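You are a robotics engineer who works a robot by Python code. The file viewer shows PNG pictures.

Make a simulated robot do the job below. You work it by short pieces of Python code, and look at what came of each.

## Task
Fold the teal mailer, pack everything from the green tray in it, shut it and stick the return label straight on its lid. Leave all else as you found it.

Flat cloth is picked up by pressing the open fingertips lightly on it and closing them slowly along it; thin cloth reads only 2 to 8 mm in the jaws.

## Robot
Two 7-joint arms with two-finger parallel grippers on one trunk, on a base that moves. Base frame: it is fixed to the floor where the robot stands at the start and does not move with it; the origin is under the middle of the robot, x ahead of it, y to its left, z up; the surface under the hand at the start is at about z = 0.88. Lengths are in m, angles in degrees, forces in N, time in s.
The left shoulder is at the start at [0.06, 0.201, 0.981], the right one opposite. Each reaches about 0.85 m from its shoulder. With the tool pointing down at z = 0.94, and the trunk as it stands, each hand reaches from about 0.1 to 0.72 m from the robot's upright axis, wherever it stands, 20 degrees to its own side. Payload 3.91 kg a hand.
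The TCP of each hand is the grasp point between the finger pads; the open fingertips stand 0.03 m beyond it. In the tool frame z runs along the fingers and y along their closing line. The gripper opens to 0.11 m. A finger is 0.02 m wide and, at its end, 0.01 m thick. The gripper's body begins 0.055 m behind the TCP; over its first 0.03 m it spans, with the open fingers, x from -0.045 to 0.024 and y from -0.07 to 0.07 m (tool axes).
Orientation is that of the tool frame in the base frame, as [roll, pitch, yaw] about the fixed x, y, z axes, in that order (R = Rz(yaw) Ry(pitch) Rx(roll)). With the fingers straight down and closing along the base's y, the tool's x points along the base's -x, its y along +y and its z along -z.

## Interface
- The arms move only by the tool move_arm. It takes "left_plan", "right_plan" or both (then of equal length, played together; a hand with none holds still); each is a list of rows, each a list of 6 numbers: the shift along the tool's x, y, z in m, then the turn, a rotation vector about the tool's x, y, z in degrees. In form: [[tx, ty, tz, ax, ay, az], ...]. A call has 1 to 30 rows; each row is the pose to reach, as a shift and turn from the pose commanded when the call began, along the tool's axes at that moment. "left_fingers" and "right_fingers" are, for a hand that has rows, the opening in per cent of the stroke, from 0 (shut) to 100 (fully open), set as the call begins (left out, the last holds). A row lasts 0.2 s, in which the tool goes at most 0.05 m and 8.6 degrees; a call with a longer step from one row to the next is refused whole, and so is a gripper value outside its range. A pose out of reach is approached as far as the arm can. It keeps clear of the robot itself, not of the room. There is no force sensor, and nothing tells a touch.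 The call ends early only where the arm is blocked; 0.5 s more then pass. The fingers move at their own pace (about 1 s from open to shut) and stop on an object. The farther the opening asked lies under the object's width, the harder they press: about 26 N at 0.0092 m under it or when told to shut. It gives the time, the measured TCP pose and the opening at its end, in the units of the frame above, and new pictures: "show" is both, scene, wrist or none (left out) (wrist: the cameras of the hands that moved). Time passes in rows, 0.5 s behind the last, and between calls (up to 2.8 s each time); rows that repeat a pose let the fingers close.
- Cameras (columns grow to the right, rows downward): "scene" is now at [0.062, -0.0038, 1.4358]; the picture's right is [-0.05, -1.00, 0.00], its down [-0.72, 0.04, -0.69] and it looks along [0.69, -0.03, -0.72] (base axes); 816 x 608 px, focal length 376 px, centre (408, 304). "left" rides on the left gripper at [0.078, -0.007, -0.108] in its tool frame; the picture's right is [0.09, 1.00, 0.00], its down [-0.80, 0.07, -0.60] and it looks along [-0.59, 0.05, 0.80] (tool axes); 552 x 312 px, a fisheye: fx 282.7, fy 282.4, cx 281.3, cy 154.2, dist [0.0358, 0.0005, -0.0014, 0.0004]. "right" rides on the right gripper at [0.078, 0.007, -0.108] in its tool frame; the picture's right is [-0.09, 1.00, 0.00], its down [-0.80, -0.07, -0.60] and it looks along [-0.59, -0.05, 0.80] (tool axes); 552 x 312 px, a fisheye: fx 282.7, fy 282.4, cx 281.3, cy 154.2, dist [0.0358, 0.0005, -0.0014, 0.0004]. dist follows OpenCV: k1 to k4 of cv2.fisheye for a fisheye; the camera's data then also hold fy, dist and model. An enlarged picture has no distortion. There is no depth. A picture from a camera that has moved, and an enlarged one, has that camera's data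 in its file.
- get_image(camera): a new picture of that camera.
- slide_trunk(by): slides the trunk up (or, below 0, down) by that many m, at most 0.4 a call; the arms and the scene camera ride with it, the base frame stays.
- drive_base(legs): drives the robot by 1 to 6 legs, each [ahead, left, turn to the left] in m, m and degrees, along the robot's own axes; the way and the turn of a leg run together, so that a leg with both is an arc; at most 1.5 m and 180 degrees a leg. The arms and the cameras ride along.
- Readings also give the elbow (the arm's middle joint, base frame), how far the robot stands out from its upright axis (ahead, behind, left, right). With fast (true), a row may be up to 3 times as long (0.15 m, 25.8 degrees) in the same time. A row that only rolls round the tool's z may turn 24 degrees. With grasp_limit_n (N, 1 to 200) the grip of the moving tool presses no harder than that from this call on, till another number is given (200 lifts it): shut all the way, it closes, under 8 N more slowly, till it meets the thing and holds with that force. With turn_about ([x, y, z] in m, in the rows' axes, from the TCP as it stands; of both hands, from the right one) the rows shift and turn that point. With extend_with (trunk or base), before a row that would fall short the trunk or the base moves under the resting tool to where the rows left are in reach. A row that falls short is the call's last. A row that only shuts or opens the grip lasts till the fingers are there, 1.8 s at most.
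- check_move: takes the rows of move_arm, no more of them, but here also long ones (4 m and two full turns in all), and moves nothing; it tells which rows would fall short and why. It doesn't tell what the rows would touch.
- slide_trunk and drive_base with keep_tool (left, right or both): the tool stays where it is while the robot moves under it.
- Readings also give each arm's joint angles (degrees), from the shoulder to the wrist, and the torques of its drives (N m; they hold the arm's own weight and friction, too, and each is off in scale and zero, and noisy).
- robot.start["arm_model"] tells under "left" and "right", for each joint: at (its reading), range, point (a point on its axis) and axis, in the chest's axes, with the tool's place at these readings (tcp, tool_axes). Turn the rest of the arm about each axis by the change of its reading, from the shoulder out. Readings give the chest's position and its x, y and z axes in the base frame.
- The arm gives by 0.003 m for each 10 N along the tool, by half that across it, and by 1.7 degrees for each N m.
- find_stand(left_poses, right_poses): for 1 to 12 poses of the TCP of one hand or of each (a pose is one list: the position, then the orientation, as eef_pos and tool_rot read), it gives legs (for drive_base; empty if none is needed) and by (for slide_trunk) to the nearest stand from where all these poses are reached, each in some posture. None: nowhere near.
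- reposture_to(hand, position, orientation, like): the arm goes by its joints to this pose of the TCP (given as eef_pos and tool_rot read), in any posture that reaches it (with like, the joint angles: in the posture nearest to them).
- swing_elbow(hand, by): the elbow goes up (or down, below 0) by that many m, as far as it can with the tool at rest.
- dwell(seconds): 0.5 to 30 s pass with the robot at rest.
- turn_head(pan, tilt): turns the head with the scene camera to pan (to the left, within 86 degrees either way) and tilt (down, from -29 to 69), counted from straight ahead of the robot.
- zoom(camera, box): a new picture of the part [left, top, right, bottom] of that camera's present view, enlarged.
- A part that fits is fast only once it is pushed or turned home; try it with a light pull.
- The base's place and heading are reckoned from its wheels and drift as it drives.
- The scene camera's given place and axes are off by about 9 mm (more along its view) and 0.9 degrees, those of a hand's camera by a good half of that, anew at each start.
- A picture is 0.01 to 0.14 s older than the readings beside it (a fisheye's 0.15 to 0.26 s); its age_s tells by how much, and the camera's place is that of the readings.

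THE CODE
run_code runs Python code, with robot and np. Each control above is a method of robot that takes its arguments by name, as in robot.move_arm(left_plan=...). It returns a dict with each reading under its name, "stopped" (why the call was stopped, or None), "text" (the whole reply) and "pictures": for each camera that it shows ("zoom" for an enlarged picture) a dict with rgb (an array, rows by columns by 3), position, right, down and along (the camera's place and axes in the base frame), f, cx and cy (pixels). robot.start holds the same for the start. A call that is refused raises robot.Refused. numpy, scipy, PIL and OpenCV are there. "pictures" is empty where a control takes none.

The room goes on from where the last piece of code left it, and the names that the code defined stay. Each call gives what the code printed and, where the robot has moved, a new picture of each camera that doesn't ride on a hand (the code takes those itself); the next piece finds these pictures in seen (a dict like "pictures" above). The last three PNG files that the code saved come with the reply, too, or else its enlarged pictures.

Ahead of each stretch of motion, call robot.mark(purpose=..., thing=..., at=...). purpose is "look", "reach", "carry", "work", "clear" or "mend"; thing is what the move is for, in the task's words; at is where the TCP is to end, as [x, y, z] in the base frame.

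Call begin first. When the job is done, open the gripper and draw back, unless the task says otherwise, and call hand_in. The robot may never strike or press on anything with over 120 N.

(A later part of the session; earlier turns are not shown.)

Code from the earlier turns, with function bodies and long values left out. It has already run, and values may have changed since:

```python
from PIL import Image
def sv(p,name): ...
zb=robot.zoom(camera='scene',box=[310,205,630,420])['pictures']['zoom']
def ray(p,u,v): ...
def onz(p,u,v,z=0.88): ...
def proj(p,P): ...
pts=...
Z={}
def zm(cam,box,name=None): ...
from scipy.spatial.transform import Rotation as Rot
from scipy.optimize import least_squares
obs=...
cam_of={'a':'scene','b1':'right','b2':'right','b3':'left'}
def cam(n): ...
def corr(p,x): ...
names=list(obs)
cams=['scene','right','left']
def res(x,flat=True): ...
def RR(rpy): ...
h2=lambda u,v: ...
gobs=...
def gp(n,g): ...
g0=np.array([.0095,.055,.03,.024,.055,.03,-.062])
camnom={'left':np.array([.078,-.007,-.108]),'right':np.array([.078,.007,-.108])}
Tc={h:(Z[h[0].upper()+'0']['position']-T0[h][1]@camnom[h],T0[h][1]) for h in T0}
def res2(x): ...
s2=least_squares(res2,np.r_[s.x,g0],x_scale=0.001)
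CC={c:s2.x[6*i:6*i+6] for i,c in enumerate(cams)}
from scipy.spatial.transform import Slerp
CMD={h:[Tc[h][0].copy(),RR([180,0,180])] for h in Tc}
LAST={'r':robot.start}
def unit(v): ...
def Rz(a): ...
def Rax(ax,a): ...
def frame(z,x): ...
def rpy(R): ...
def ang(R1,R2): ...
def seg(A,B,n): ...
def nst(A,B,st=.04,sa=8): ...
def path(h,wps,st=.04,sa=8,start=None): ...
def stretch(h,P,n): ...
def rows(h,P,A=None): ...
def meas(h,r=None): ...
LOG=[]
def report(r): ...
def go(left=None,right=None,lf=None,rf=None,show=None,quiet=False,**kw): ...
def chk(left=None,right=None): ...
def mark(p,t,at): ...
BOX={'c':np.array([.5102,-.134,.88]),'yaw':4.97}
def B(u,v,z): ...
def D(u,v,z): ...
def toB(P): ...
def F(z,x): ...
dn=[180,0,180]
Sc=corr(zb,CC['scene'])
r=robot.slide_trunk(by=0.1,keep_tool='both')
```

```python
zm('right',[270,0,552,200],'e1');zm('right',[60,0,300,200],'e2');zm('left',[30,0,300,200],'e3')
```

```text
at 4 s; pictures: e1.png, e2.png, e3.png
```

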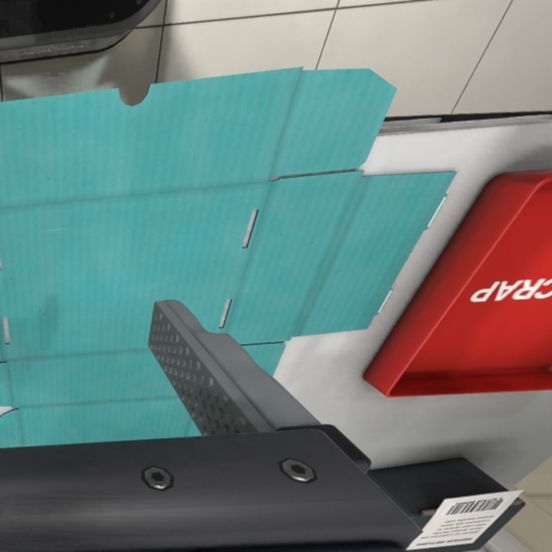

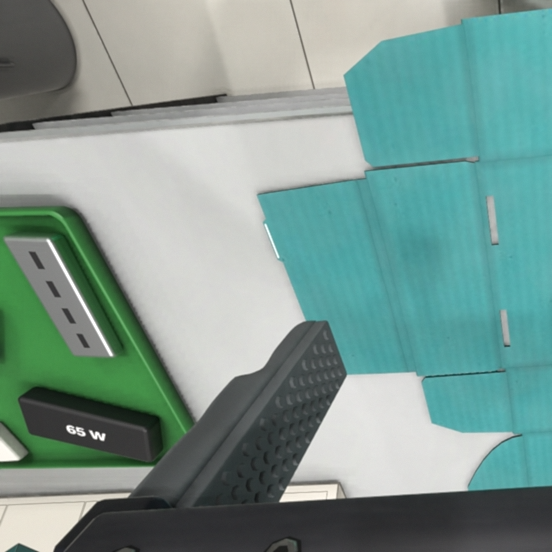

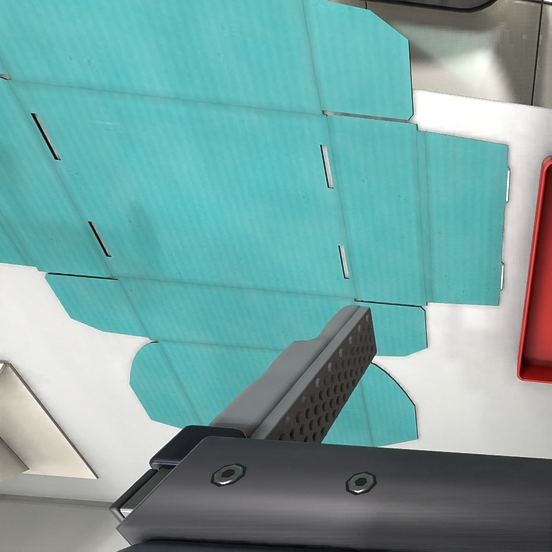

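```python
cam_of.update({'d':'scene','e1':'right','e2':'right','e3':'left'})
# model points (u,v) for the left side; side=-1 mirrors
M={'i_f':(-.0682,.257),'i_b':(.0682,.257),'o_f':(-.075,.185),'o_b':(.075,.185),'sf':(-.0391,.1096),'sb':(.0391,.1096),'fw':(-.142,.113),'eF':(-.124,.1825),'eF2':(-.138,.1575),'eB':(.124,.1825),'eB2':(.138,.1575),'du1':(.259,.163),'du2':(.2,.163),'lid':(.284,.1025)}
ren={'Li_f':('i_f',1),'Li_b':('i_b',1),'Lo_f':('o_f',1),'Lo_b':('o_b',1),'sLf':('sf',1),'sLb':('sb',1),'sRf':('sf',-1),'sRb':('sb',-1),'Ri_f':('i_f',-1),'Ro_f':('o_f',-1),'fwR':('fw',-1),'eFR':('eF',-1),'eFL':('eF',1),'eFL2':('eF2',1),'eBL':('eB',1)}
O=[(0,*ren[n],im,u,v) for n in obs for im,u,v in obs[n]]
O+=[(1,*a) for a in [('i_f',1,'d1',66,421),('i_b',1,'d1',133,144),('o_f',1,'d1',248,430),('o_b',1,'d1',299,126),('sf',1,'d1',448,342),('sb',1,'d1',462,185),('fw',1,'d1',415,584),('eF',1,'d1',234,546),('eF2',1,'d1',296,577),('eB',1,'d1',318,42),('eB2',1,'d1',373,21),
('i_f',-1,'d2',694,369),('i_b',-1,'d2',618,104),('o_f',-1,'d2',522,392),('o_b',-1,'d2',457,97),('sf',-1,'d2',324,321),('sb',-1,'d2',303,167),('fw',-1,'d2',368,558),('eF',-1,'d2',541,506),('eF2',-1,'d2',482,541),('eB',-1,'d2',435,16),
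('du1',1,'d3',71,259),('du2',1,'d3',62,329),('lid',1,'d3',180,224),('eB',-1,'d3',728,421),
('i_f',1,'e1',456,171),('i_b',1,'e1',367,329),('o_f',1,'e1',363,171),('sf',1,'e1',250,228),('sb',1,'e1',225,313),('fw',1,'e1',303,67),('eF',1,'e1',397,89),('eF2',1,'e1',369,69),
('i_f',-1,'e2',258,194),('o_f',-1,'e2',365,171),('sf',-1,'e2',493,220),('sb',-1,'e2',505,328),('fw',-1,'e2',462,19),('eF',-1,'e2',344,75),('eF2',-1,'e2',381,41),('eB',-1,'e2',432,423),
('i_f',1,'e3',508,145),('i_b',1,'e3',499,305),('o_f',1,'e3',417,125),('sf',1,'e3',327,166),('sb',1,'e3',344,262),('sf',-1,'e3',46,136),('sb',-1,'e3',99,239),('eF',1,'e3',409,40),('eF2',1,'e3',367,10),('eB',1,'e3',427,348),('du1',1,'e3',417,439),('du2',1,'e3',415,405),('eB',-1,'e3',70,317)]]
mk=list(M)
def unpack(x):
    C={c:x[6*i:6*i+6] for i,c in enumerate(cams)}
    N={(k,c):x[18+18*k+6*i:24+18*k+6*i] for k in(0,1) for i,c in enumerate(cams)}
    bp=x[54:60].reshape(2,3); zt=x[60]; g=x[61:68]; m=dict(zip(mk,x[68:].reshape(-1,2)))
    return C,N,bp,zt,g,m
def res3(x):
    C,N,bp,zt,g,m=unpack(x); r=[]; ca={}
    def cm(k,im):
        if im not in ca: ca[im]=corr(Z[im],C[cam(im)]+N[k,cam(im)])
        return ca[im]
    for k,n,sd,im,u,v in O:
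        P=np.r_[bp[k,:2],zt]+Rz(np.degrees(bp[k,2]))@np.array([m[n][0],sd*m[n][1],0])
        r+=list((proj(cm(k,im),P)[0]-(u,v))/1.0)
    for h,n,im,u,v in gobs:
        P=Tc[h][0]+Tc[h][1]@gp(n,g)
        c=cm(0,im) if cam(im)=='scene' else corr(Z[im],C[cam(im)])
        r+=list((proj(c,P)[0]-(u,v))/(4 if im[0] in'bc' else 1.5))
    r+=list((g-g0)/np.array([.001,.0005,.001,.002,.01,.01,.005]))
    for c in cams:
        s=1 if c=='scene' else .6
        r+=list(C[c][:3]/(np.array([.004,.004,.008])*s))+list(C[c][3:]/(np.radians(.52)*s))
    for n in N.values(): r+=list(n[:3]/.001)+list(n[3:]/np.radians(.08))
    r+=[(m['sf'][0]+m['sb'][0])/1e-4,(m['o_f'][0]+m['o_b'][0])/1e-4]
    return np.array(r)
x0=np.r_[s2.x[:18],np.zeros(36),[.5102,-.134,.0867]*2,.8833,s2.x[-7:],np.array([M[k] for k in mk]).ravel()]
s3=least_squares(res3,x0,x_scale=.001)
C,N,bp,zt,g,m=unpack(s3.x); print(s3.cost,len(s3.fun)); print(C);print(N);print(bp[:,:2],np.degrees(bp[:,2]),zt,g);print(m)
print(np.sqrt(np.diag(np.linalg.inv(s3.jac.T@s3.jac)))[54:61])
```

```text
49.87523459410118 303
{'scene': array([-0.0004,  0.0041, -0.0063, -0.0147,  0.0057, -0.003 ]), 'right': array([ 0.0015,  0.0028,  0.0136, -0.0076, -0.0077, -0.0023]), 'left': array([ 0.0033,  0.003 ,  0.0042,  0.0088, -0.0024, -0.0047])}
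{(0, 'scene'): array([-0.0002,  0.0004, -0.0002, -0.0003,  0.0003,  0.0001]), (0, 'right'): array([ 0.0001,  0.0006,  0.0021, -0.0004, -0.0006, -0.0001]), (0, 'left'): array([-0.0019, -0.0001, -0.0012,  0.0011,  0.    , -0.001 ]), (1, 'scene'): array([ 0.0002, -0.0002,  0.0001, -0.    , -0.0002, -0.0002]), (1, 'right'): array([-0.0004,  0.0003, -0.0001, -0.0002,  0.0001, -0.0001]), (1, 'left'): array([ 0.0006, -0.0003, -0.    , -0.0003, -0.0002,  0.0008])}
[[ 0.5117 -0.1337]
 [ 0.5113 -0.1306]] [5.0263 4.9546] 0.8813433036749901 [ 0.0095  0.0557  0.0299  0.0231  0.0457  0.0251 -0.0641]
{'i_f': array([-0.0681,  0.2568]), 'i_b': array([0.0683, 0.2573]), 'o_f': array([-0.0751,  0.1849]), 'o_b': array([0.0751, 0.1848]), 'sf': array([-0.0392,  0.1094]), 'sb': array([0.0392, 0.1095]), 'fw': array([-0.1416,  0.1134]), 'eF': array([-0.1237,  0.1828]), 'eF2': array([-0.1366,  0.1576]), 'eB': array([0.1244, 0.1825]), 'eB2': array([0.1362, 0.1582]), 'du1': array([0.2591, 0.164 ]), 'du2': array([0.2047, 0.1636]), 'lid': array([0.2855, 0.1052])}
[0.0011 0.0006 0.0016 0.0011 0.0008 0.0019 0.0015]
at 4 s; pictures: none, as the robot has not moved
```

```python
CC=C; BOX={'c':np.array([.5113,-.1306,.879]),'yaw':4.95}
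# commanded poses after the drive
r=LAST['r']
for h in('left','right'):
    p=robot.get_image(camera=h)['pictures'][h]; R=Rz(5.1)@RR([180,0,180])
    print(h,p['position']-R@camnom[h],meas(h)[0])
CMD['left']=[np.array([.4706,.1396,1.1432]),Rz(5.1)@RR([180,0,180])]
CMD['right']=[np.array([.4618,-.2257,1.1055]),Rz(5.1)@RR([180,0,180])]
sd=lambda a:np.sin(np.radians(a)); cd=lambda a:np.cos(np.radians(a))
def at(R,tp,P): return (np.array(P)-R@np.array(tp,float),R)   # pose that puts tool point tp at P
RLh=F((0,-sd(20),-cd(20)),(0,1,0))
def holdL(z): return at(RLh,(.01,0,.03),B(.01,.05,z))
RF=F((sd(30),0,-cd(30)),(-1,0,0))
def fw(phi,v=-.05,s=.014,th=30,L=.0666):
    H=np.array([-.075,.003]); d=np.array([-cd(phi),sd(phi)]); n=np.array([-sd(phi),-cd(phi)])
    fd=np.array([-sd(th),cd(th)])
    c=H+L*d+.003*n-s*(fd if phi<90-th else d)
    return at(RF,(-.01,0,.03),B(c[0],v,c[1]))
p0=fw(0)
PL=path('left',[holdL(.05)]); PR=path('right',[(p0[0]+D(-.02,0,.06),RF)])
chk(PL,PR)
chk([holdL(.05)]+[holdL(0)]*8,[(p0[0]+D(-.02,0,.06),RF),(p0[0]+D(-.012,0,0),RF)]+[fw(a) for a in(0,20,40,60,80,100,125)])
print(len(PL),len(PR))
```

```text
left [0.4719 0.1395 1.1436] [0.4712 0.1393 1.143 ]
right [ 0.4629 -0.2251  1.1049] [ 0.4624 -0.2262  1.1049]
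every row is in reach
every row is in reach
12 6
at 4 s; pictures: scene
```

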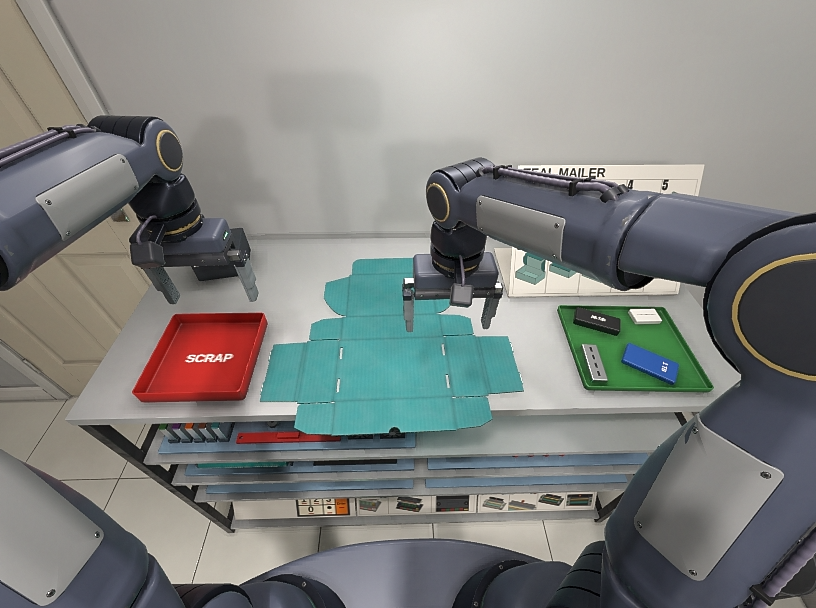

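```python
mark('reach','teal mailer',p0[0])
PL=path('left',[holdL(.02)]); PR=path('right',[(p0[0]+D(-.02,0,.035),RF)])
r=go(PL,PR,lf=45,rf=0,show='both')
for h in('left','right'):
    p=r['pictures'][h]; print(h,(p['position']-CMD[h][1]@camnom[h]-CMD[h][0])*1000)
print(r['left_joint torques'],r['right_joint torques'])
zm('scene',[490,155,720,305],'poster');zm('left',[0,0,552,312],'f1');zm('right',[0,0,552,312],'f2')
```

```text
left pos [ 0.516  -0.0813  0.9298] err mm [-0.9 -2.2 -0.8] rot err [-0.   0.3  0.1] w 0.0498 q [2.3, 46.3, 20.5, 92.4, -21.0, 45.3, -62.6]
right pos [ 0.3364 -0.1945  0.9229] err mm [-1.6  1.3  0. ] rot err [-0.1  0.1  0. ] w 0.0 q [-90.1, 49.8, -50.7, 141.5, -18.8, -2.8, 66.7]
left [ 0.0117 -1.1559  1.3798]
right [-0.8183  1.1092  1.2128]
[-5.4, -14.74, 4.21, -3.76, 0.21, -0.23, 0.16] [-0.57, -8.5, -1.8, -3.06, -0.06, -0.18, -0.2]
at 8 s; pictures: scene, poster.png, f1.png, f2.png
```

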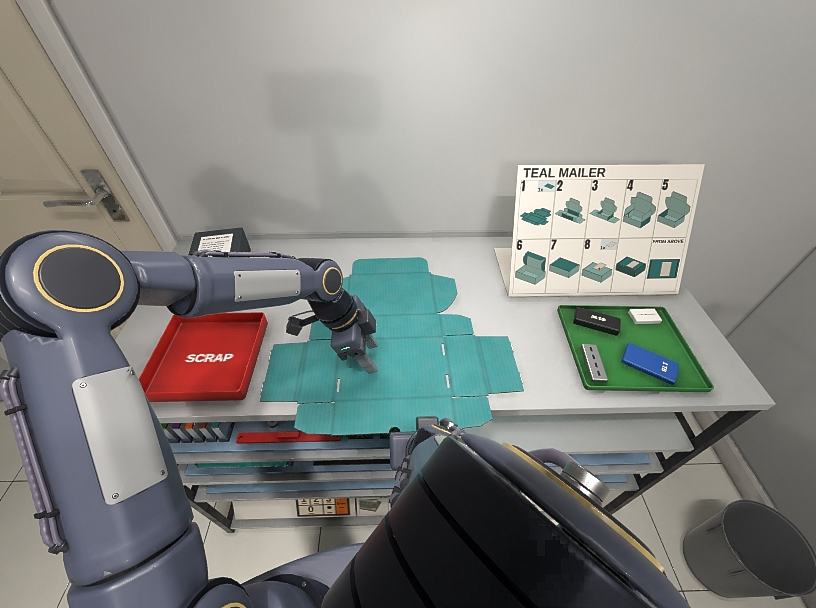

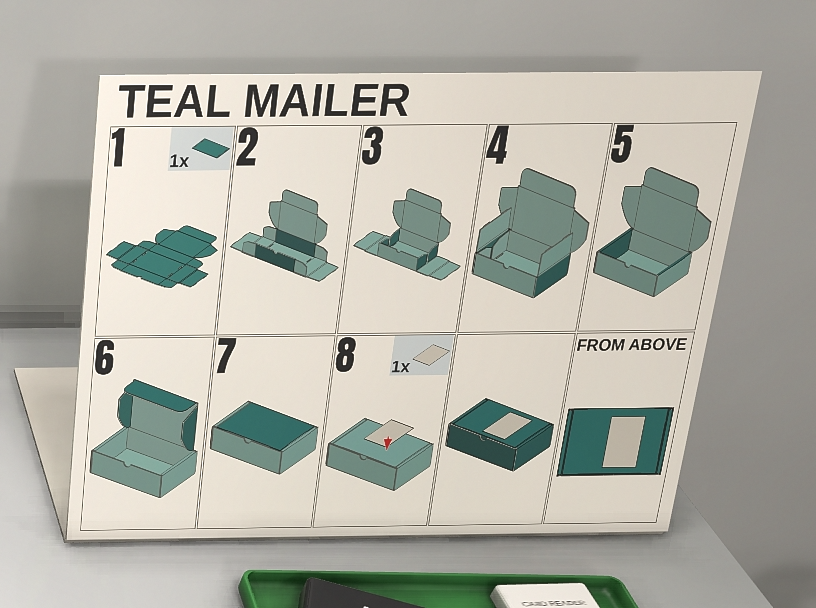

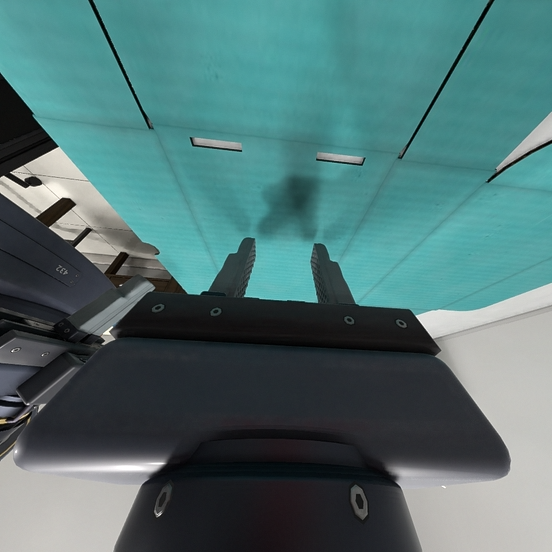

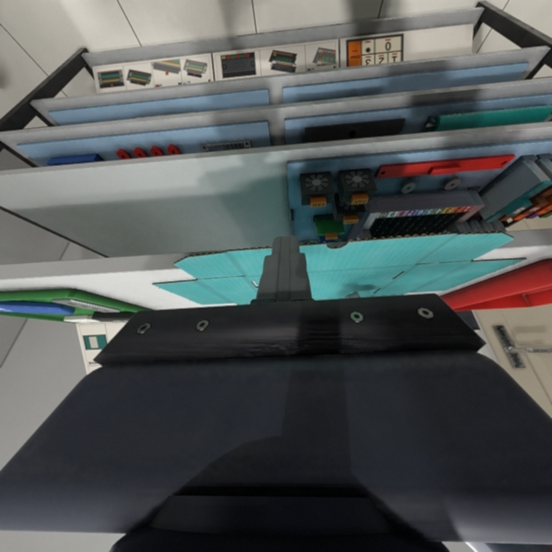

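```python
from PIL import ImageDraw
HW=.0666; HO=.0685; BR=.0075; HI=.0645; VS=.1165; UL=.144
def Tr(p): T=np.eye(4); T[:3,3]=p; return T
def Ro(ax,a): T=np.eye(4); T[:3,:3]=Rax(ax,a); return T
A=dict(front=0,back=0,lid=0,tuck=0,**{k+s:0 for k in('eF','eB','out','br','in','du') for s in'LR'})
ZT=.003
def frames(A):
    T={'base':Tr((0,0,ZT))}
    T['front']=T['base']@Tr((-.075,0,0))@Ro((0,1,0),A['front'])
    T['back']=T['base']@Tr((.075,0,0))@Ro((0,-1,0),A['back'])
    T['lid']=T['back']@Tr((HW,0,0))@Ro((0,-1,0),A['lid'])
    T['tuck']=T['lid']@Tr((UL,0,0))@Ro((0,-1,0),A['tuck'])
    for s,g in(('L',1),('R',-1)):
        T['eF'+s]=T['front']@Tr((0,g*.1134,0))@Ro((g,0,0),A['eF'+s])
        T['eB'+s]=T['back']@Tr((0,g*.1134,0))@Ro((g,0,0),A['eB'+s])
        T['out'+s]=T['base']@Tr((0,g*VS,0))@Ro((g,0,0),A['out'+s])
        T['br'+s]=T['out'+s]@Tr((0,g*HO,0))@Ro((g,0,0),A['br'+s])
        T['in'+s]=T['br'+s]@Tr((0,g*BR,0))@Ro((g,0,0),A['in'+s])
        T['du'+s]=T['lid']@Tr((0,g*.105,0))@Ro((g,0,0),A['du'+s])
    return T
POLY={'base':[(-.075,-.1134),(-.075,.1134),(.075,.1134),(.075,-.1134)],
'front':[(0,-.1134),(0,.1134),(-HW,.1134),(-HW,-.1134)],'back':[(0,-.1134),(0,.1134),(HW,.1134),(HW,-.1134)],
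'lid':[(0,-.105),(0,.105),(UL,.105),(UL,-.105)],'tuck':[(0,-.1),(0,.1),(.05,.1),(.06,.088),(.06,-.088),(.05,-.1)]}
for s,g in(('L',1),('R',-1)):
    e=[(.002,0),(.002,.066),(.005,.0693),(.049,.0693),(.0615,.044),(.0645,0)]
    POLY['eF'+s]=[(-a,g*b) for a,b in e]; POLY['eB'+s]=[(a,g*b) for a,b in e]
    POLY['out'+s]=[(-.075,0),(.075,0),(.075,g*HO),(-.075,g*HO)]
    POLY['br'+s]=[(-.0715,0),(.0715,0),(.0715,g*BR),(-.0715,g*BR)]
    POLY['in'+s]=[(-.0715,0),(.0715,0),(.0682,g*HI),(-.0682,g*HI)]
    POLY['du'+s]=[(.002,0),(.008,g*.017),(.025,g*.036),(.063,g*.059),(.1175,g*.059),(.137,0)]
def W(T,name,a,b,c=0): return B(*(T[name]@np.array([a,b,c,1]))[:3])
def cc(p,camn): return corr(p,CC[camn])
def pic(camn,box=None):
    if box is None: p=robot.get_image(camera=camn)['pictures'][camn]
    else: p=robot.zoom(camera=camn,box=[int(b) for b in box])['pictures']['zoom']
    return cc(p,camn)
def ov(p,name,A_=None,sc=1.5,pts=(),model=True):
    im=Image.fromarray(p['rgb']); im=im.resize((int(im.width*sc),int(im.height*sc)),Image.LANCZOS); d=ImageDraw.Draw(im)
    T=frames(A_ or A)
    def line(P,Q,col):
        X=np.linspace(P,Q,12); ok=((X-p['position'])@p['along'])>.02
        uv=(proj(p,X)+.5)*sc-.5
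        for i in range(11):
            if ok[i] and ok[i+1]: d.line([tuple(uv[i]),tuple(uv[i+1])],fill=col)
    if model:
        for n,pl in POLY.items():
            Q=[W(T,n,*a) for a in pl]
            for i in range(len(Q)): line(Q[i-1],Q[i],(255,0,0))
        for a in(-1,1):
            for b in(-1,1): line(B(a*.0237,b*.1095,ZT),B(a*.0547,b*.1095,ZT),(255,255,0))
    for P in pts:
        u,v=(proj(p,P)[0]+.5)*sc-.5; d.ellipse([u-2,v-2,u+2,v+2],outline=(255,0,255))
    im.save(name+'.png')
ov(pic('left'),'o1',sc=2); ov(pic('scene',[250,240,540,440]),'o2',sc=1.3); zm('scene',[570,225,700,300],'poster2')
```

```text
at 8 s; pictures: o1.png, o2.png, poster2.png
```

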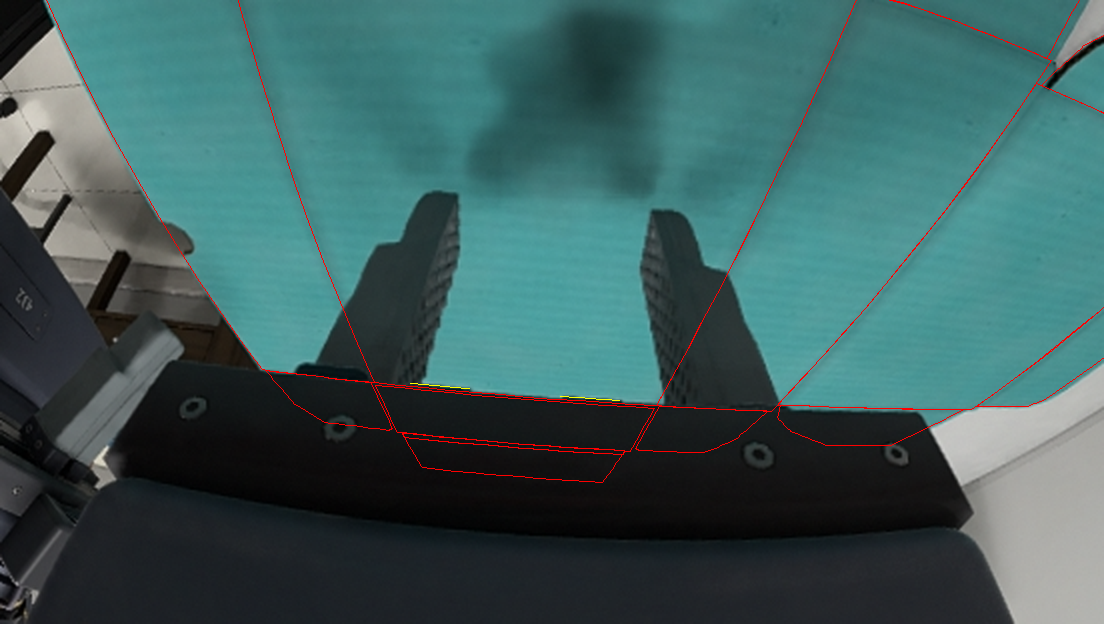

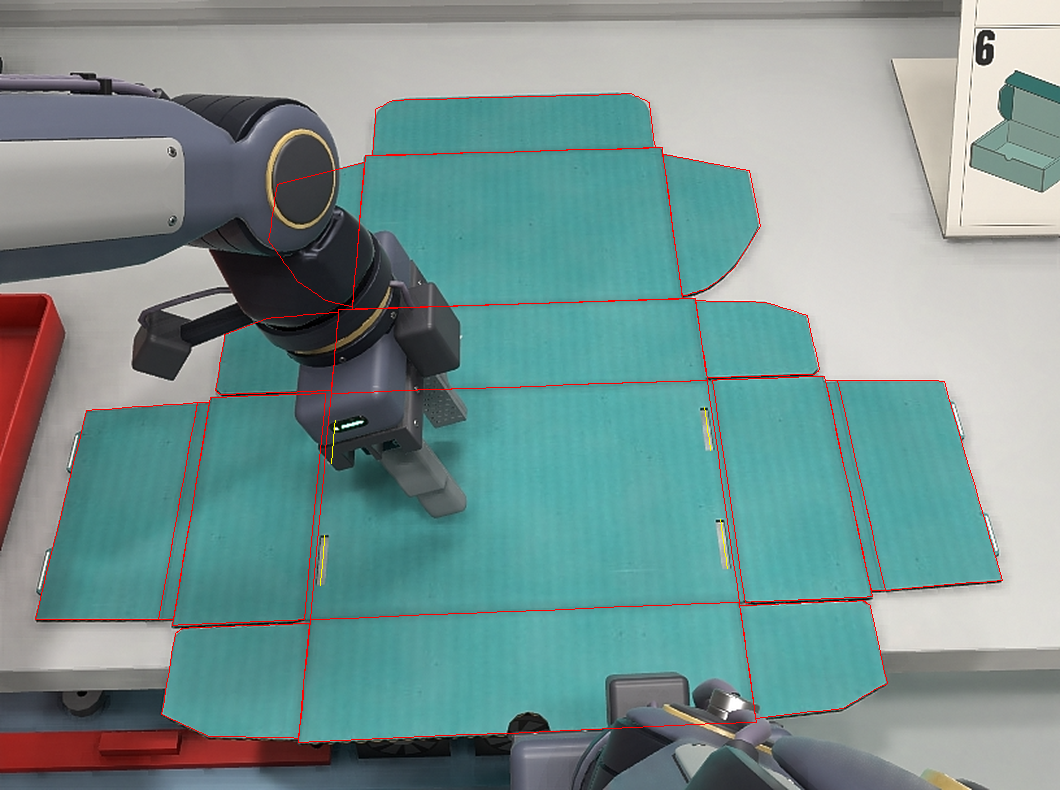

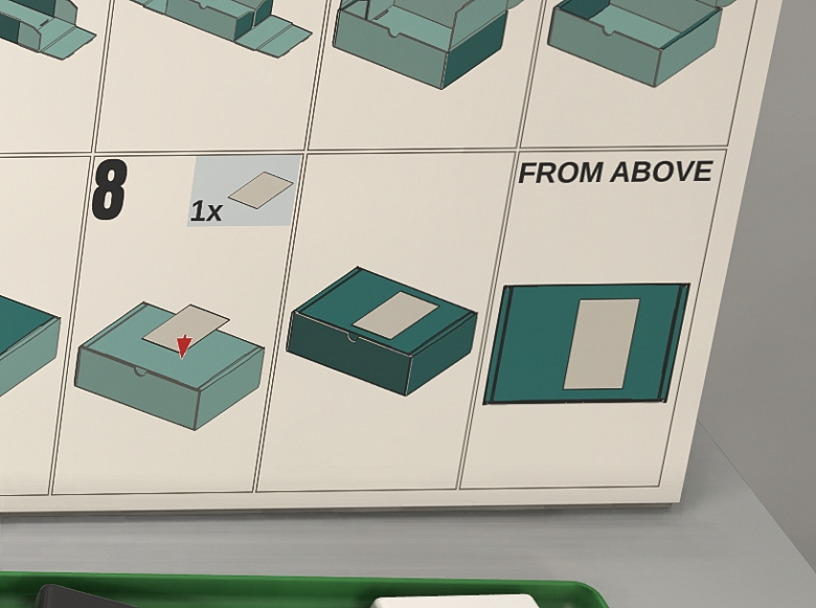

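```python
mark('reach','teal mailer',p0[0])
r=go(path('left',[holdL(-.002)],st=.008),path('right',[(p0[0]+D(-.010,0,-.002),RF)],st=.013))
print(r['left_joint torques'],r['right_joint torques'])
for h in('left','right'):
    p=robot.get_image(camera=h)['pictures'][h]; print(h,(p['position']-CMD[h][1]@camnom[h]-CMD[h][0])*1000)
ov(pic('right',[130,20,430,230]),'o1',sc=1.5); ov(pic('left',[0,60,300,260]),'o2',sc=1.5)
```

```text
left pos [ 0.5155 -0.0797  0.9141] err mm [-1.4 -0.6  5.5] rot err [-0.  -0.   0.1] w 0.0495 q [2.8, 48.2, 19.8, 92.6, -21.7, 43.0, -63.0]
right pos [ 0.3465 -0.1955  0.8873] err mm [-1.5 -0.6  1.4] rot err [-0.2  0.1 -0. ] w 0.0 q [-84.3, 59.6, -46.9, 140.4, -16.6, -12.0, 67.5]
[-3.16, -10.02, 1.86, -2.57, -0.31, -0.06, 0.06] [-0.17, -10.44, -1.96, -1.96, -0.04, -0.28, -0.23]
left [-0.6883 -1.1559  5.8798]
right [-2.981  -0.2537  1.6128]
at 9 s; pictures: scene, o1.png, o2.png
```

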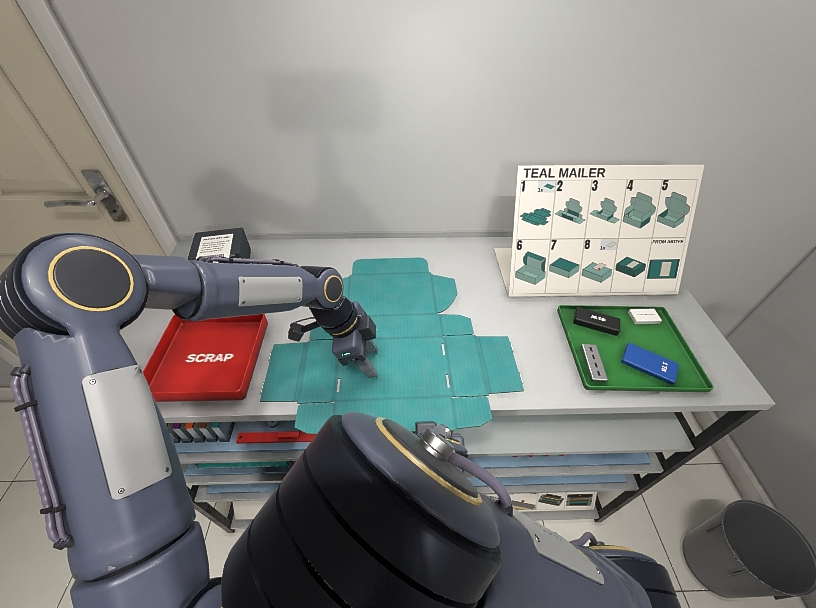

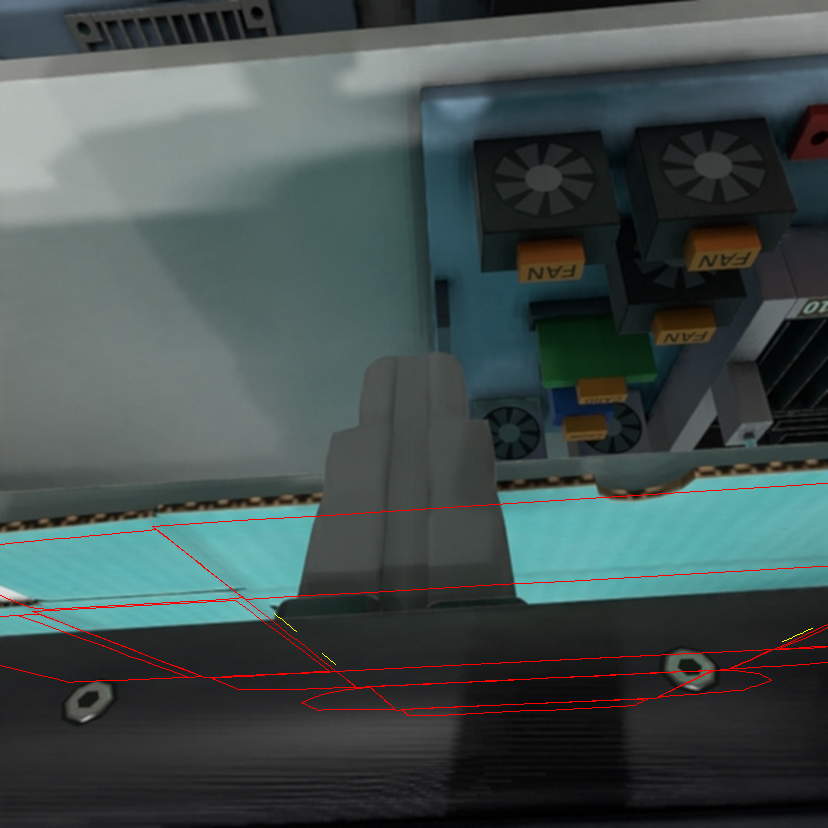

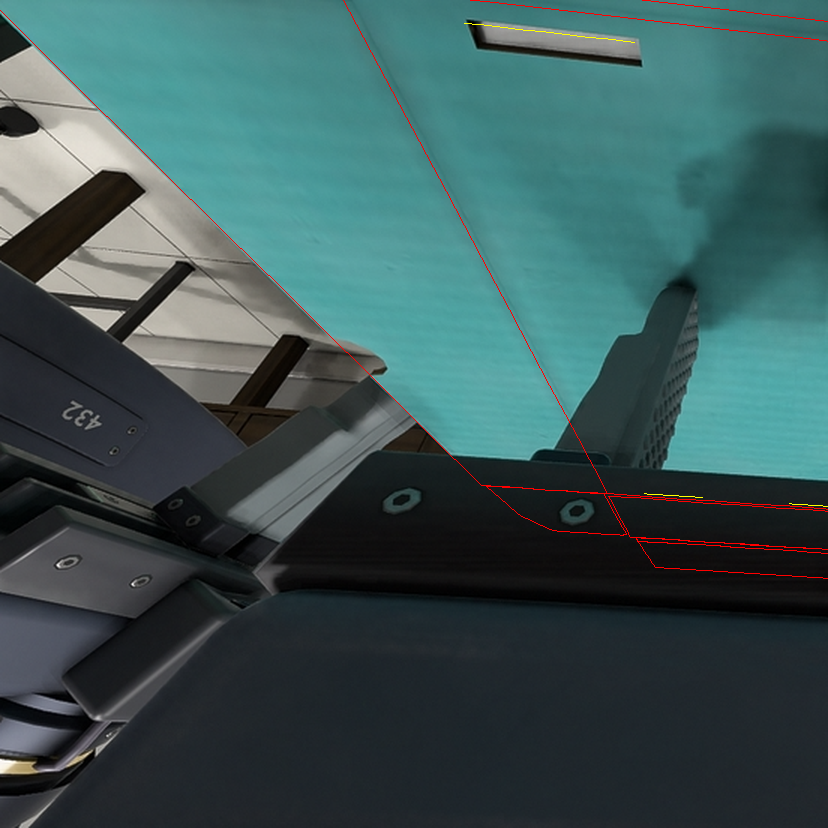

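```python
BOX['c'][2]=.8797
mark('work','teal mailer',fw(110)[0])
P=[fw(a) for a in(0,10,20,30,40,50,60,70,80,90,100,110)]
r=go(right=P)
print(r['left_joint torques'],r['right_joint torques'])
A['front']=110
ov(pic('left',[0,0,300,260]),'o1',sc=1.5); ov(pic('right'),'o2',sc=1.5)
```

```text
left pos [ 0.5179 -0.08    0.9148] err mm [ 1.  -0.9  6.2] rot err [-0.2 -0.1  0.5] w 0.0491 q [2.8, 48.2, 19.8, 92.5, -21.7, 42.9, -63.0]
right pos [ 0.4304 -0.1866  0.9537] err mm [-2.   1.  -0.4] rot err [-0.1  0.4  0. ] w 0.0 q [-72.0, 42.5, -46.7, 126.5, -24.3, 7.9, 56.2]
[-3.97, -9.83, 2.13, -0.45, -0.11, 0.75, 0.07] [-1.3, -8.98, -2.23, -6.36, -0.26, -0.9, -0.21]
at 12 s; pictures: scene, o1.png, o2.png
```

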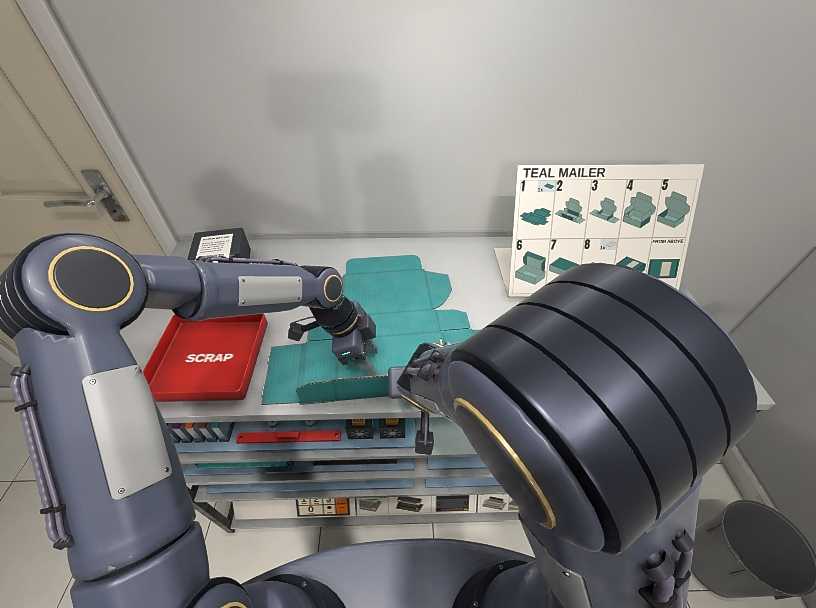

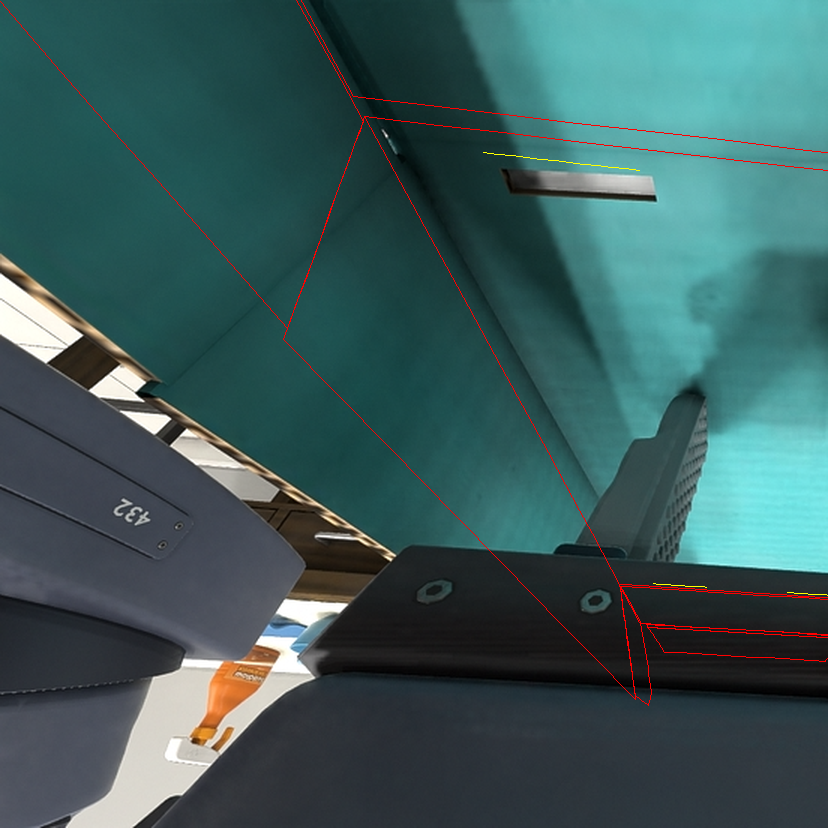

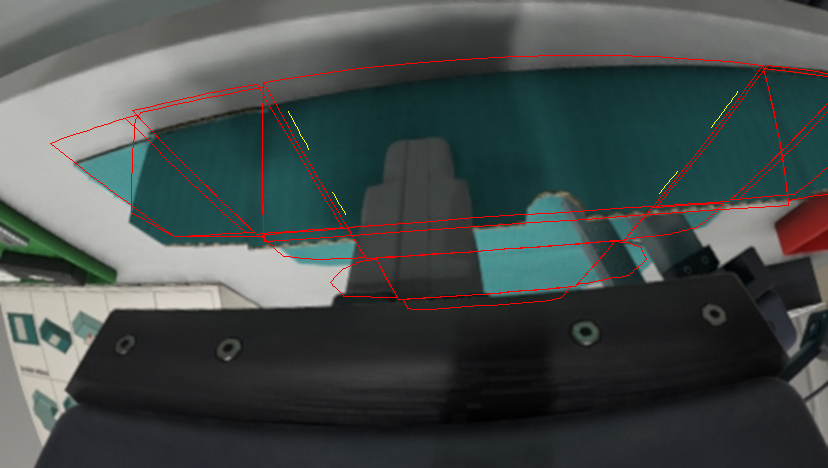

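```python
PZ={}
def shot(name,camn,box=None,sc=1):
    if box is None: p=robot.get_image(camera=camn)['pictures'][camn]
    else: p=robot.zoom(camera=camn,box=[int(b) for b in box])['pictures']['zoom']
    p['cam']=camn; PZ[name]=p
    im=Image.fromarray(p['rgb'])
    if sc!=1: im=im.resize((int(im.width*sc),int(im.height*sc)),Image.LANCZOS)
    p['sc']=sc; im.save(name+'.png'); return p
shot('g1','scene',[250,240,490,420]);shot('g2','left',[0,0,552,312],1.5);shot('g3','right',[0,0,552,312],1.5)
```

```text
at 12 s; pictures: g1.png, g2.png, g3.png
```

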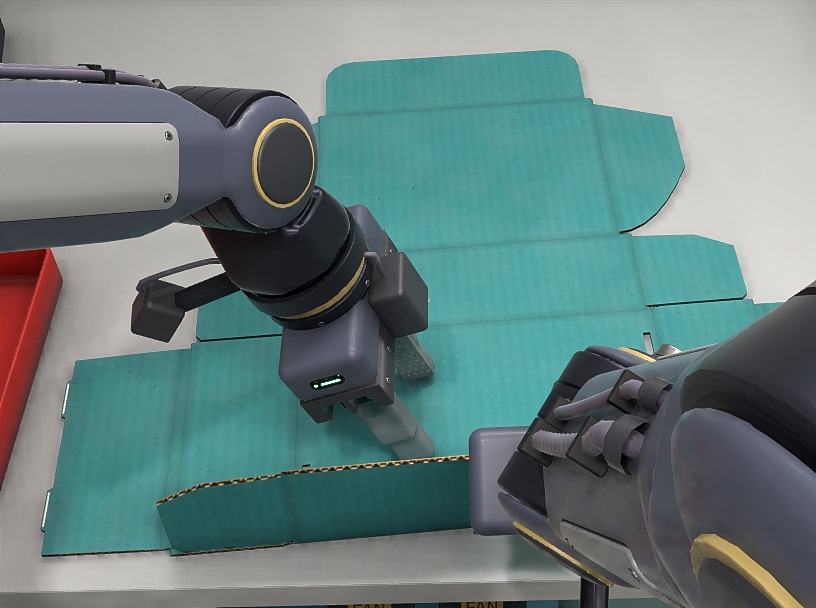

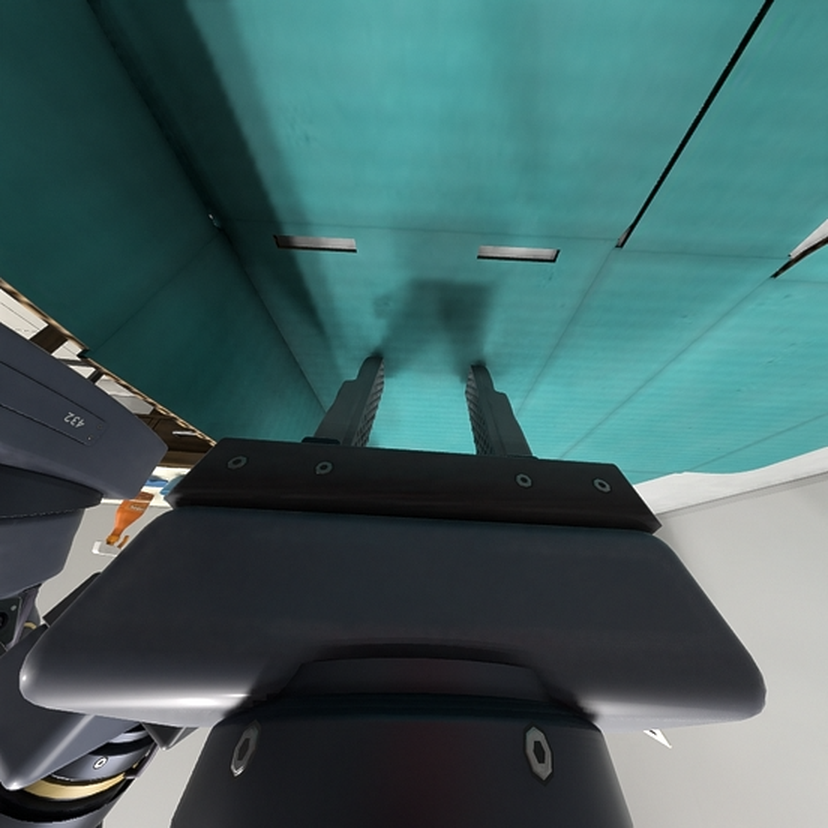

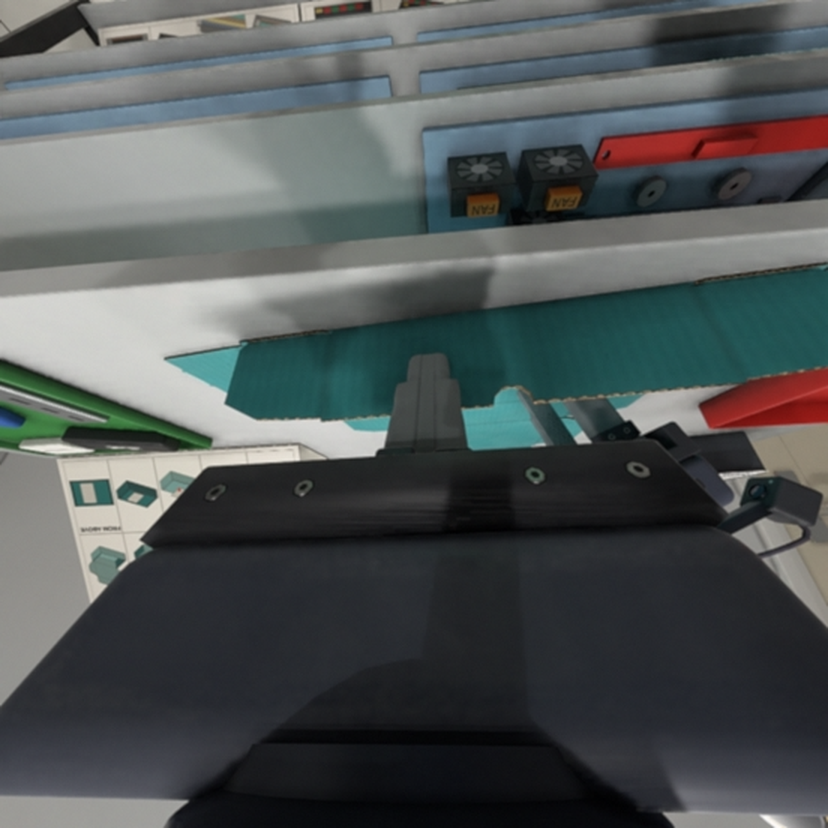

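```python
def fit(ob,free,pose=True,apply=True,dz=False):
    # ob: (picture, panel, a, b, u, v[, c])
    c0=BOX['c'].copy(); y0=BOX['yaw']
    def rs(x):
        A_=dict(A); A_.update(zip(free,x[3:])); T=frames(A_); r=[]
        c=c0+np.r_[x[:2],0]/1000; R=Rz(y0+x[2])
        for o in ob:
            im,pn,a,b,u,v=o[:6]; p=PZ[im]; sc=p['sc']
            P=c+R@(T[pn]@np.array([a,b,o[6] if len(o)>6 else 0,1]))[:3]
            q=cc(p,p['cam']); dist=np.linalg.norm(P-q['position'])
            r+=list((proj(q,P)[0]-((u+.5)/sc-.5,(v+.5)/sc-.5))*dist/q['f']*1000)
        r+=list(x[:3]*(.001 if pose else 100))
        return np.array(r)
    s=least_squares(rs,np.r_[0,0,0,[A[k] for k in free]].astype(float))
    print('shift mm,deg',np.round(s.x[:3],1),dict(zip(free,np.round(s.x[3:],1))),'res mm',np.round(s.fun[:-3],1))
    if apply:
        BOX['c']=c0+np.r_[s.x[:2],0]/1000; BOX['yaw']=y0+s.x[2]; A.update(zip(free,map(float,s.x[3:]))); print(BOX)
fit([('g1','inL',-.0682,HI,41,555),('g1','inL',.0682,HI,76,360),('g1','duR',.1175,-.059,672,117),('g1','duR',.063,-.059,684,167),('g1','lid',UL,-.105,592,99),('g1','eBR',.049,-.0693,734,245),
('g1','eFL',-.049,.0693,158,501),('g1','front',-HW,.1134,282,473),
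('g2','base',-.0392,.1095,316,244),('g2','base',.0392,.1095,518,254),('g2','front',-HW,.1134,90,353)],['front','eFL'])
print(toB(onz(cc(PZ['g1'],'scene'),345,62,.8827)),toB(onz(cc(PZ['g1'],'scene'),560,50,.8827)))
```

```text
shift mm,deg [ 8.2 -0.4  3.3] {'front': np.float64(94.0), 'eFL': np.float64(0.8)} res mm [ 0.8 -0.5  0.1  0.2  0.8 -1.5  1.7 -1.7 -0.  -1.4  0.4 -0.9 -0.2 -0.   0.4 -0.8 -1.2 -0.9 -1.8 -1.  -0.4 -1.1]
{'c': array([ 0.5195, -0.131 ,  0.8797]), 'yaw': np.float64(8.292896920603889)}
[0.347  0.0853 0.003 ] [ 0.3449 -0.0872  0.003 ]
at 12 s; pictures: none, as the robot has not moved
```

```python
RF=F((sd(30),0,-cd(30)),(-1,0,0))
print(toB(CMD['right'][0]),toB(fw(94)[0]),toB(CMD['left'][0]))
mark('work','teal mailer',fw(122)[0])
PLh=[(CMD['left'][0]+[0,0,-.002],CMD['left'][1])]
r=go(left=PLh*3,right=[fw(a) for a in(106,114,122)])
print(r['left_joint torques'],r['right_joint torques'])
shot('g2','left',[0,0,552,312],1.5); A['front']=118; ov(pic('left',[0,0,552,312]),'o1')
```

```text
[-0.0943 -0.0434  0.0744] [-0.098  -0.05    0.0767] [0.0049 0.0518 0.0289]
left pos [ 0.518  -0.08    0.9147] err mm [ 1.1 -0.9  8.1] rot err [-0.2 -0.1  0.5] w 0.0491 q [2.8, 48.2, 19.8, 92.4, -21.7, 42.9, -63.0]
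right pos [ 0.4514 -0.1909  0.9508] err mm [-2.8  0.2  0.9] rot err [0.2 0.3 0.2] w 0.0 q [-64.4, 41.5, -43.2, 124.1, -27.0, 6.2, 51.5]
[-3.2, -8.66, 1.1, -0.13, -0.37, 0.59, 0.04] [-1.0, -9.19, -1.96, -6.32, -0.2, -0.52, -0.2]
at 13 s; pictures: scene, g2.png, o1.png
```

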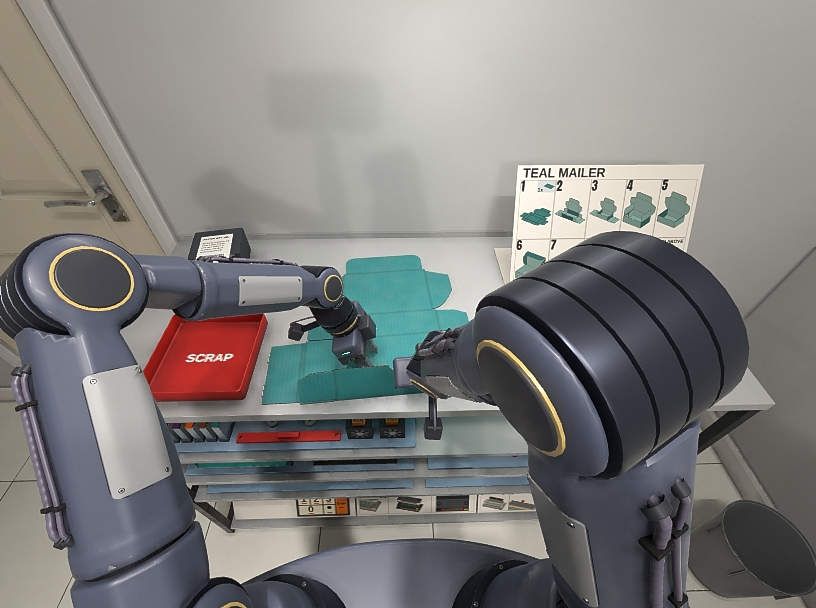

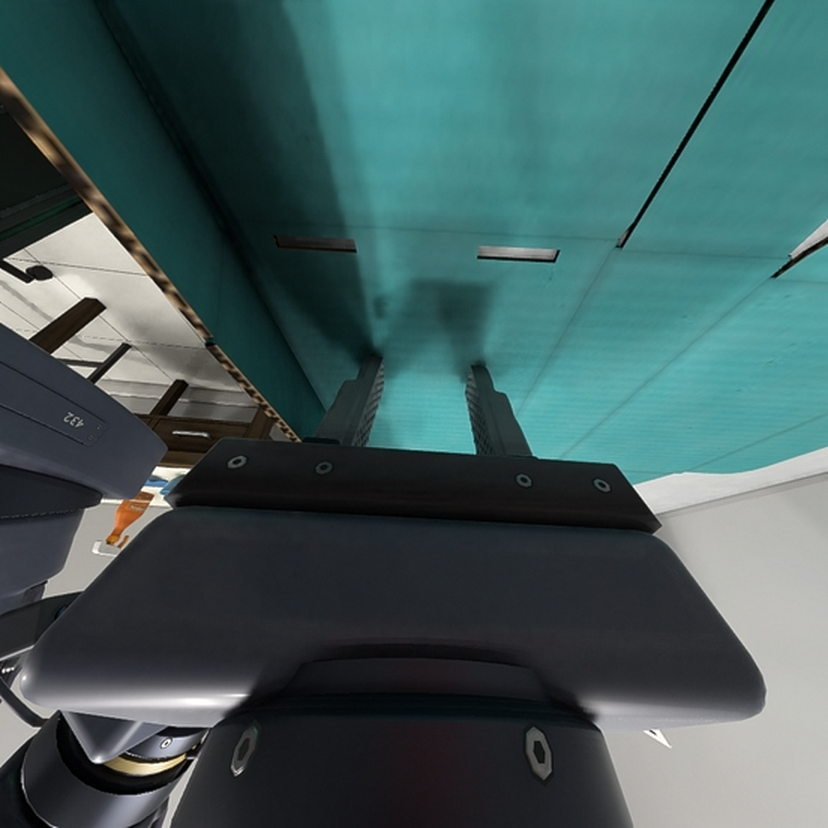

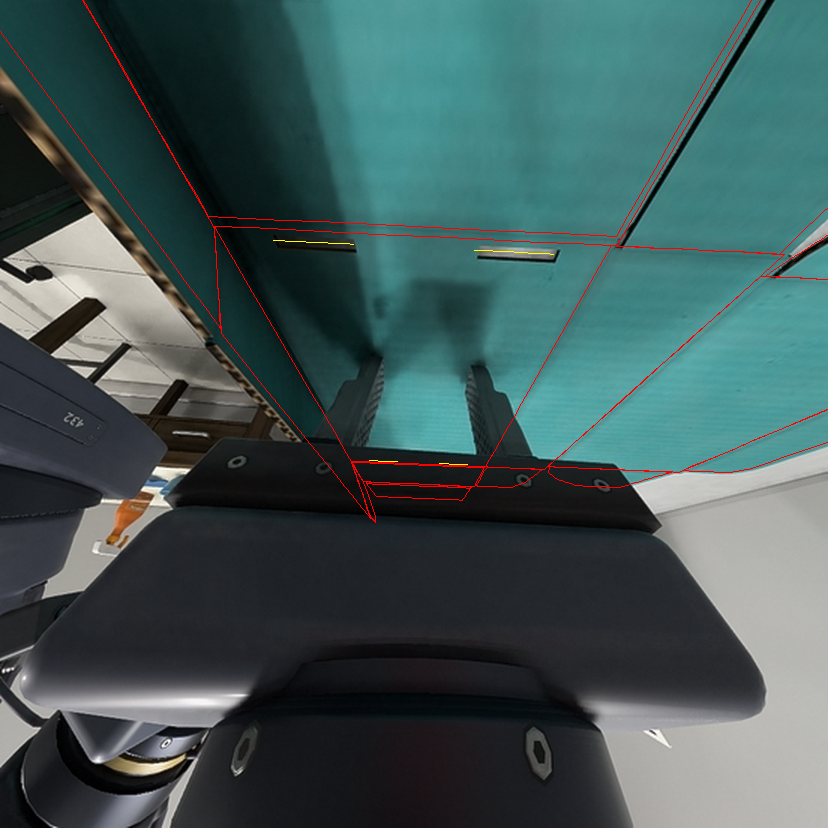

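```python
fit([('g2','front',-HW,.1134,213,340)],['front'],pose=False)
mark('clear','teal mailer',fw(62)[0])
r=go(right=[fw(a) for a in(105,85,62)])
print(r['left_joint torques'],r['right_joint torques'])
shot('g2','left',[0,0,552,312],1.5); shot('g1','scene',[250,240,490,420])
```

```text
shift mm,deg [ 0. -0.  0.] {'front': np.float64(116.3)} res mm [-0.3 -1.3]
{'c': array([ 0.5195, -0.131 ,  0.8797]), 'yaw': np.float64(8.29293258249279)}
left pos [ 0.518  -0.08    0.9147] err mm [ 1.1 -0.9  8.1] rot err [-0.2 -0.1  0.5] w 0.0491 q [2.8, 48.2, 19.8, 92.4, -21.7, 43.0, -63.0]
right pos [ 0.4018 -0.1969  0.9498] err mm [-0.3  1.8  1.1] rot err [0.2 0.1 0. ] w 0.0 q [-76.4, 41.4, -49.8, 133.1, -24.8, 2.6, 55.0]
[-3.13, -8.29, 1.21, -0.54, -0.34, 0.58, 0.02] [-0.69, -7.66, -1.01, -5.09, -0.08, -0.3, -0.2]
at 14 s; pictures: scene, g2.png, g1.png
```

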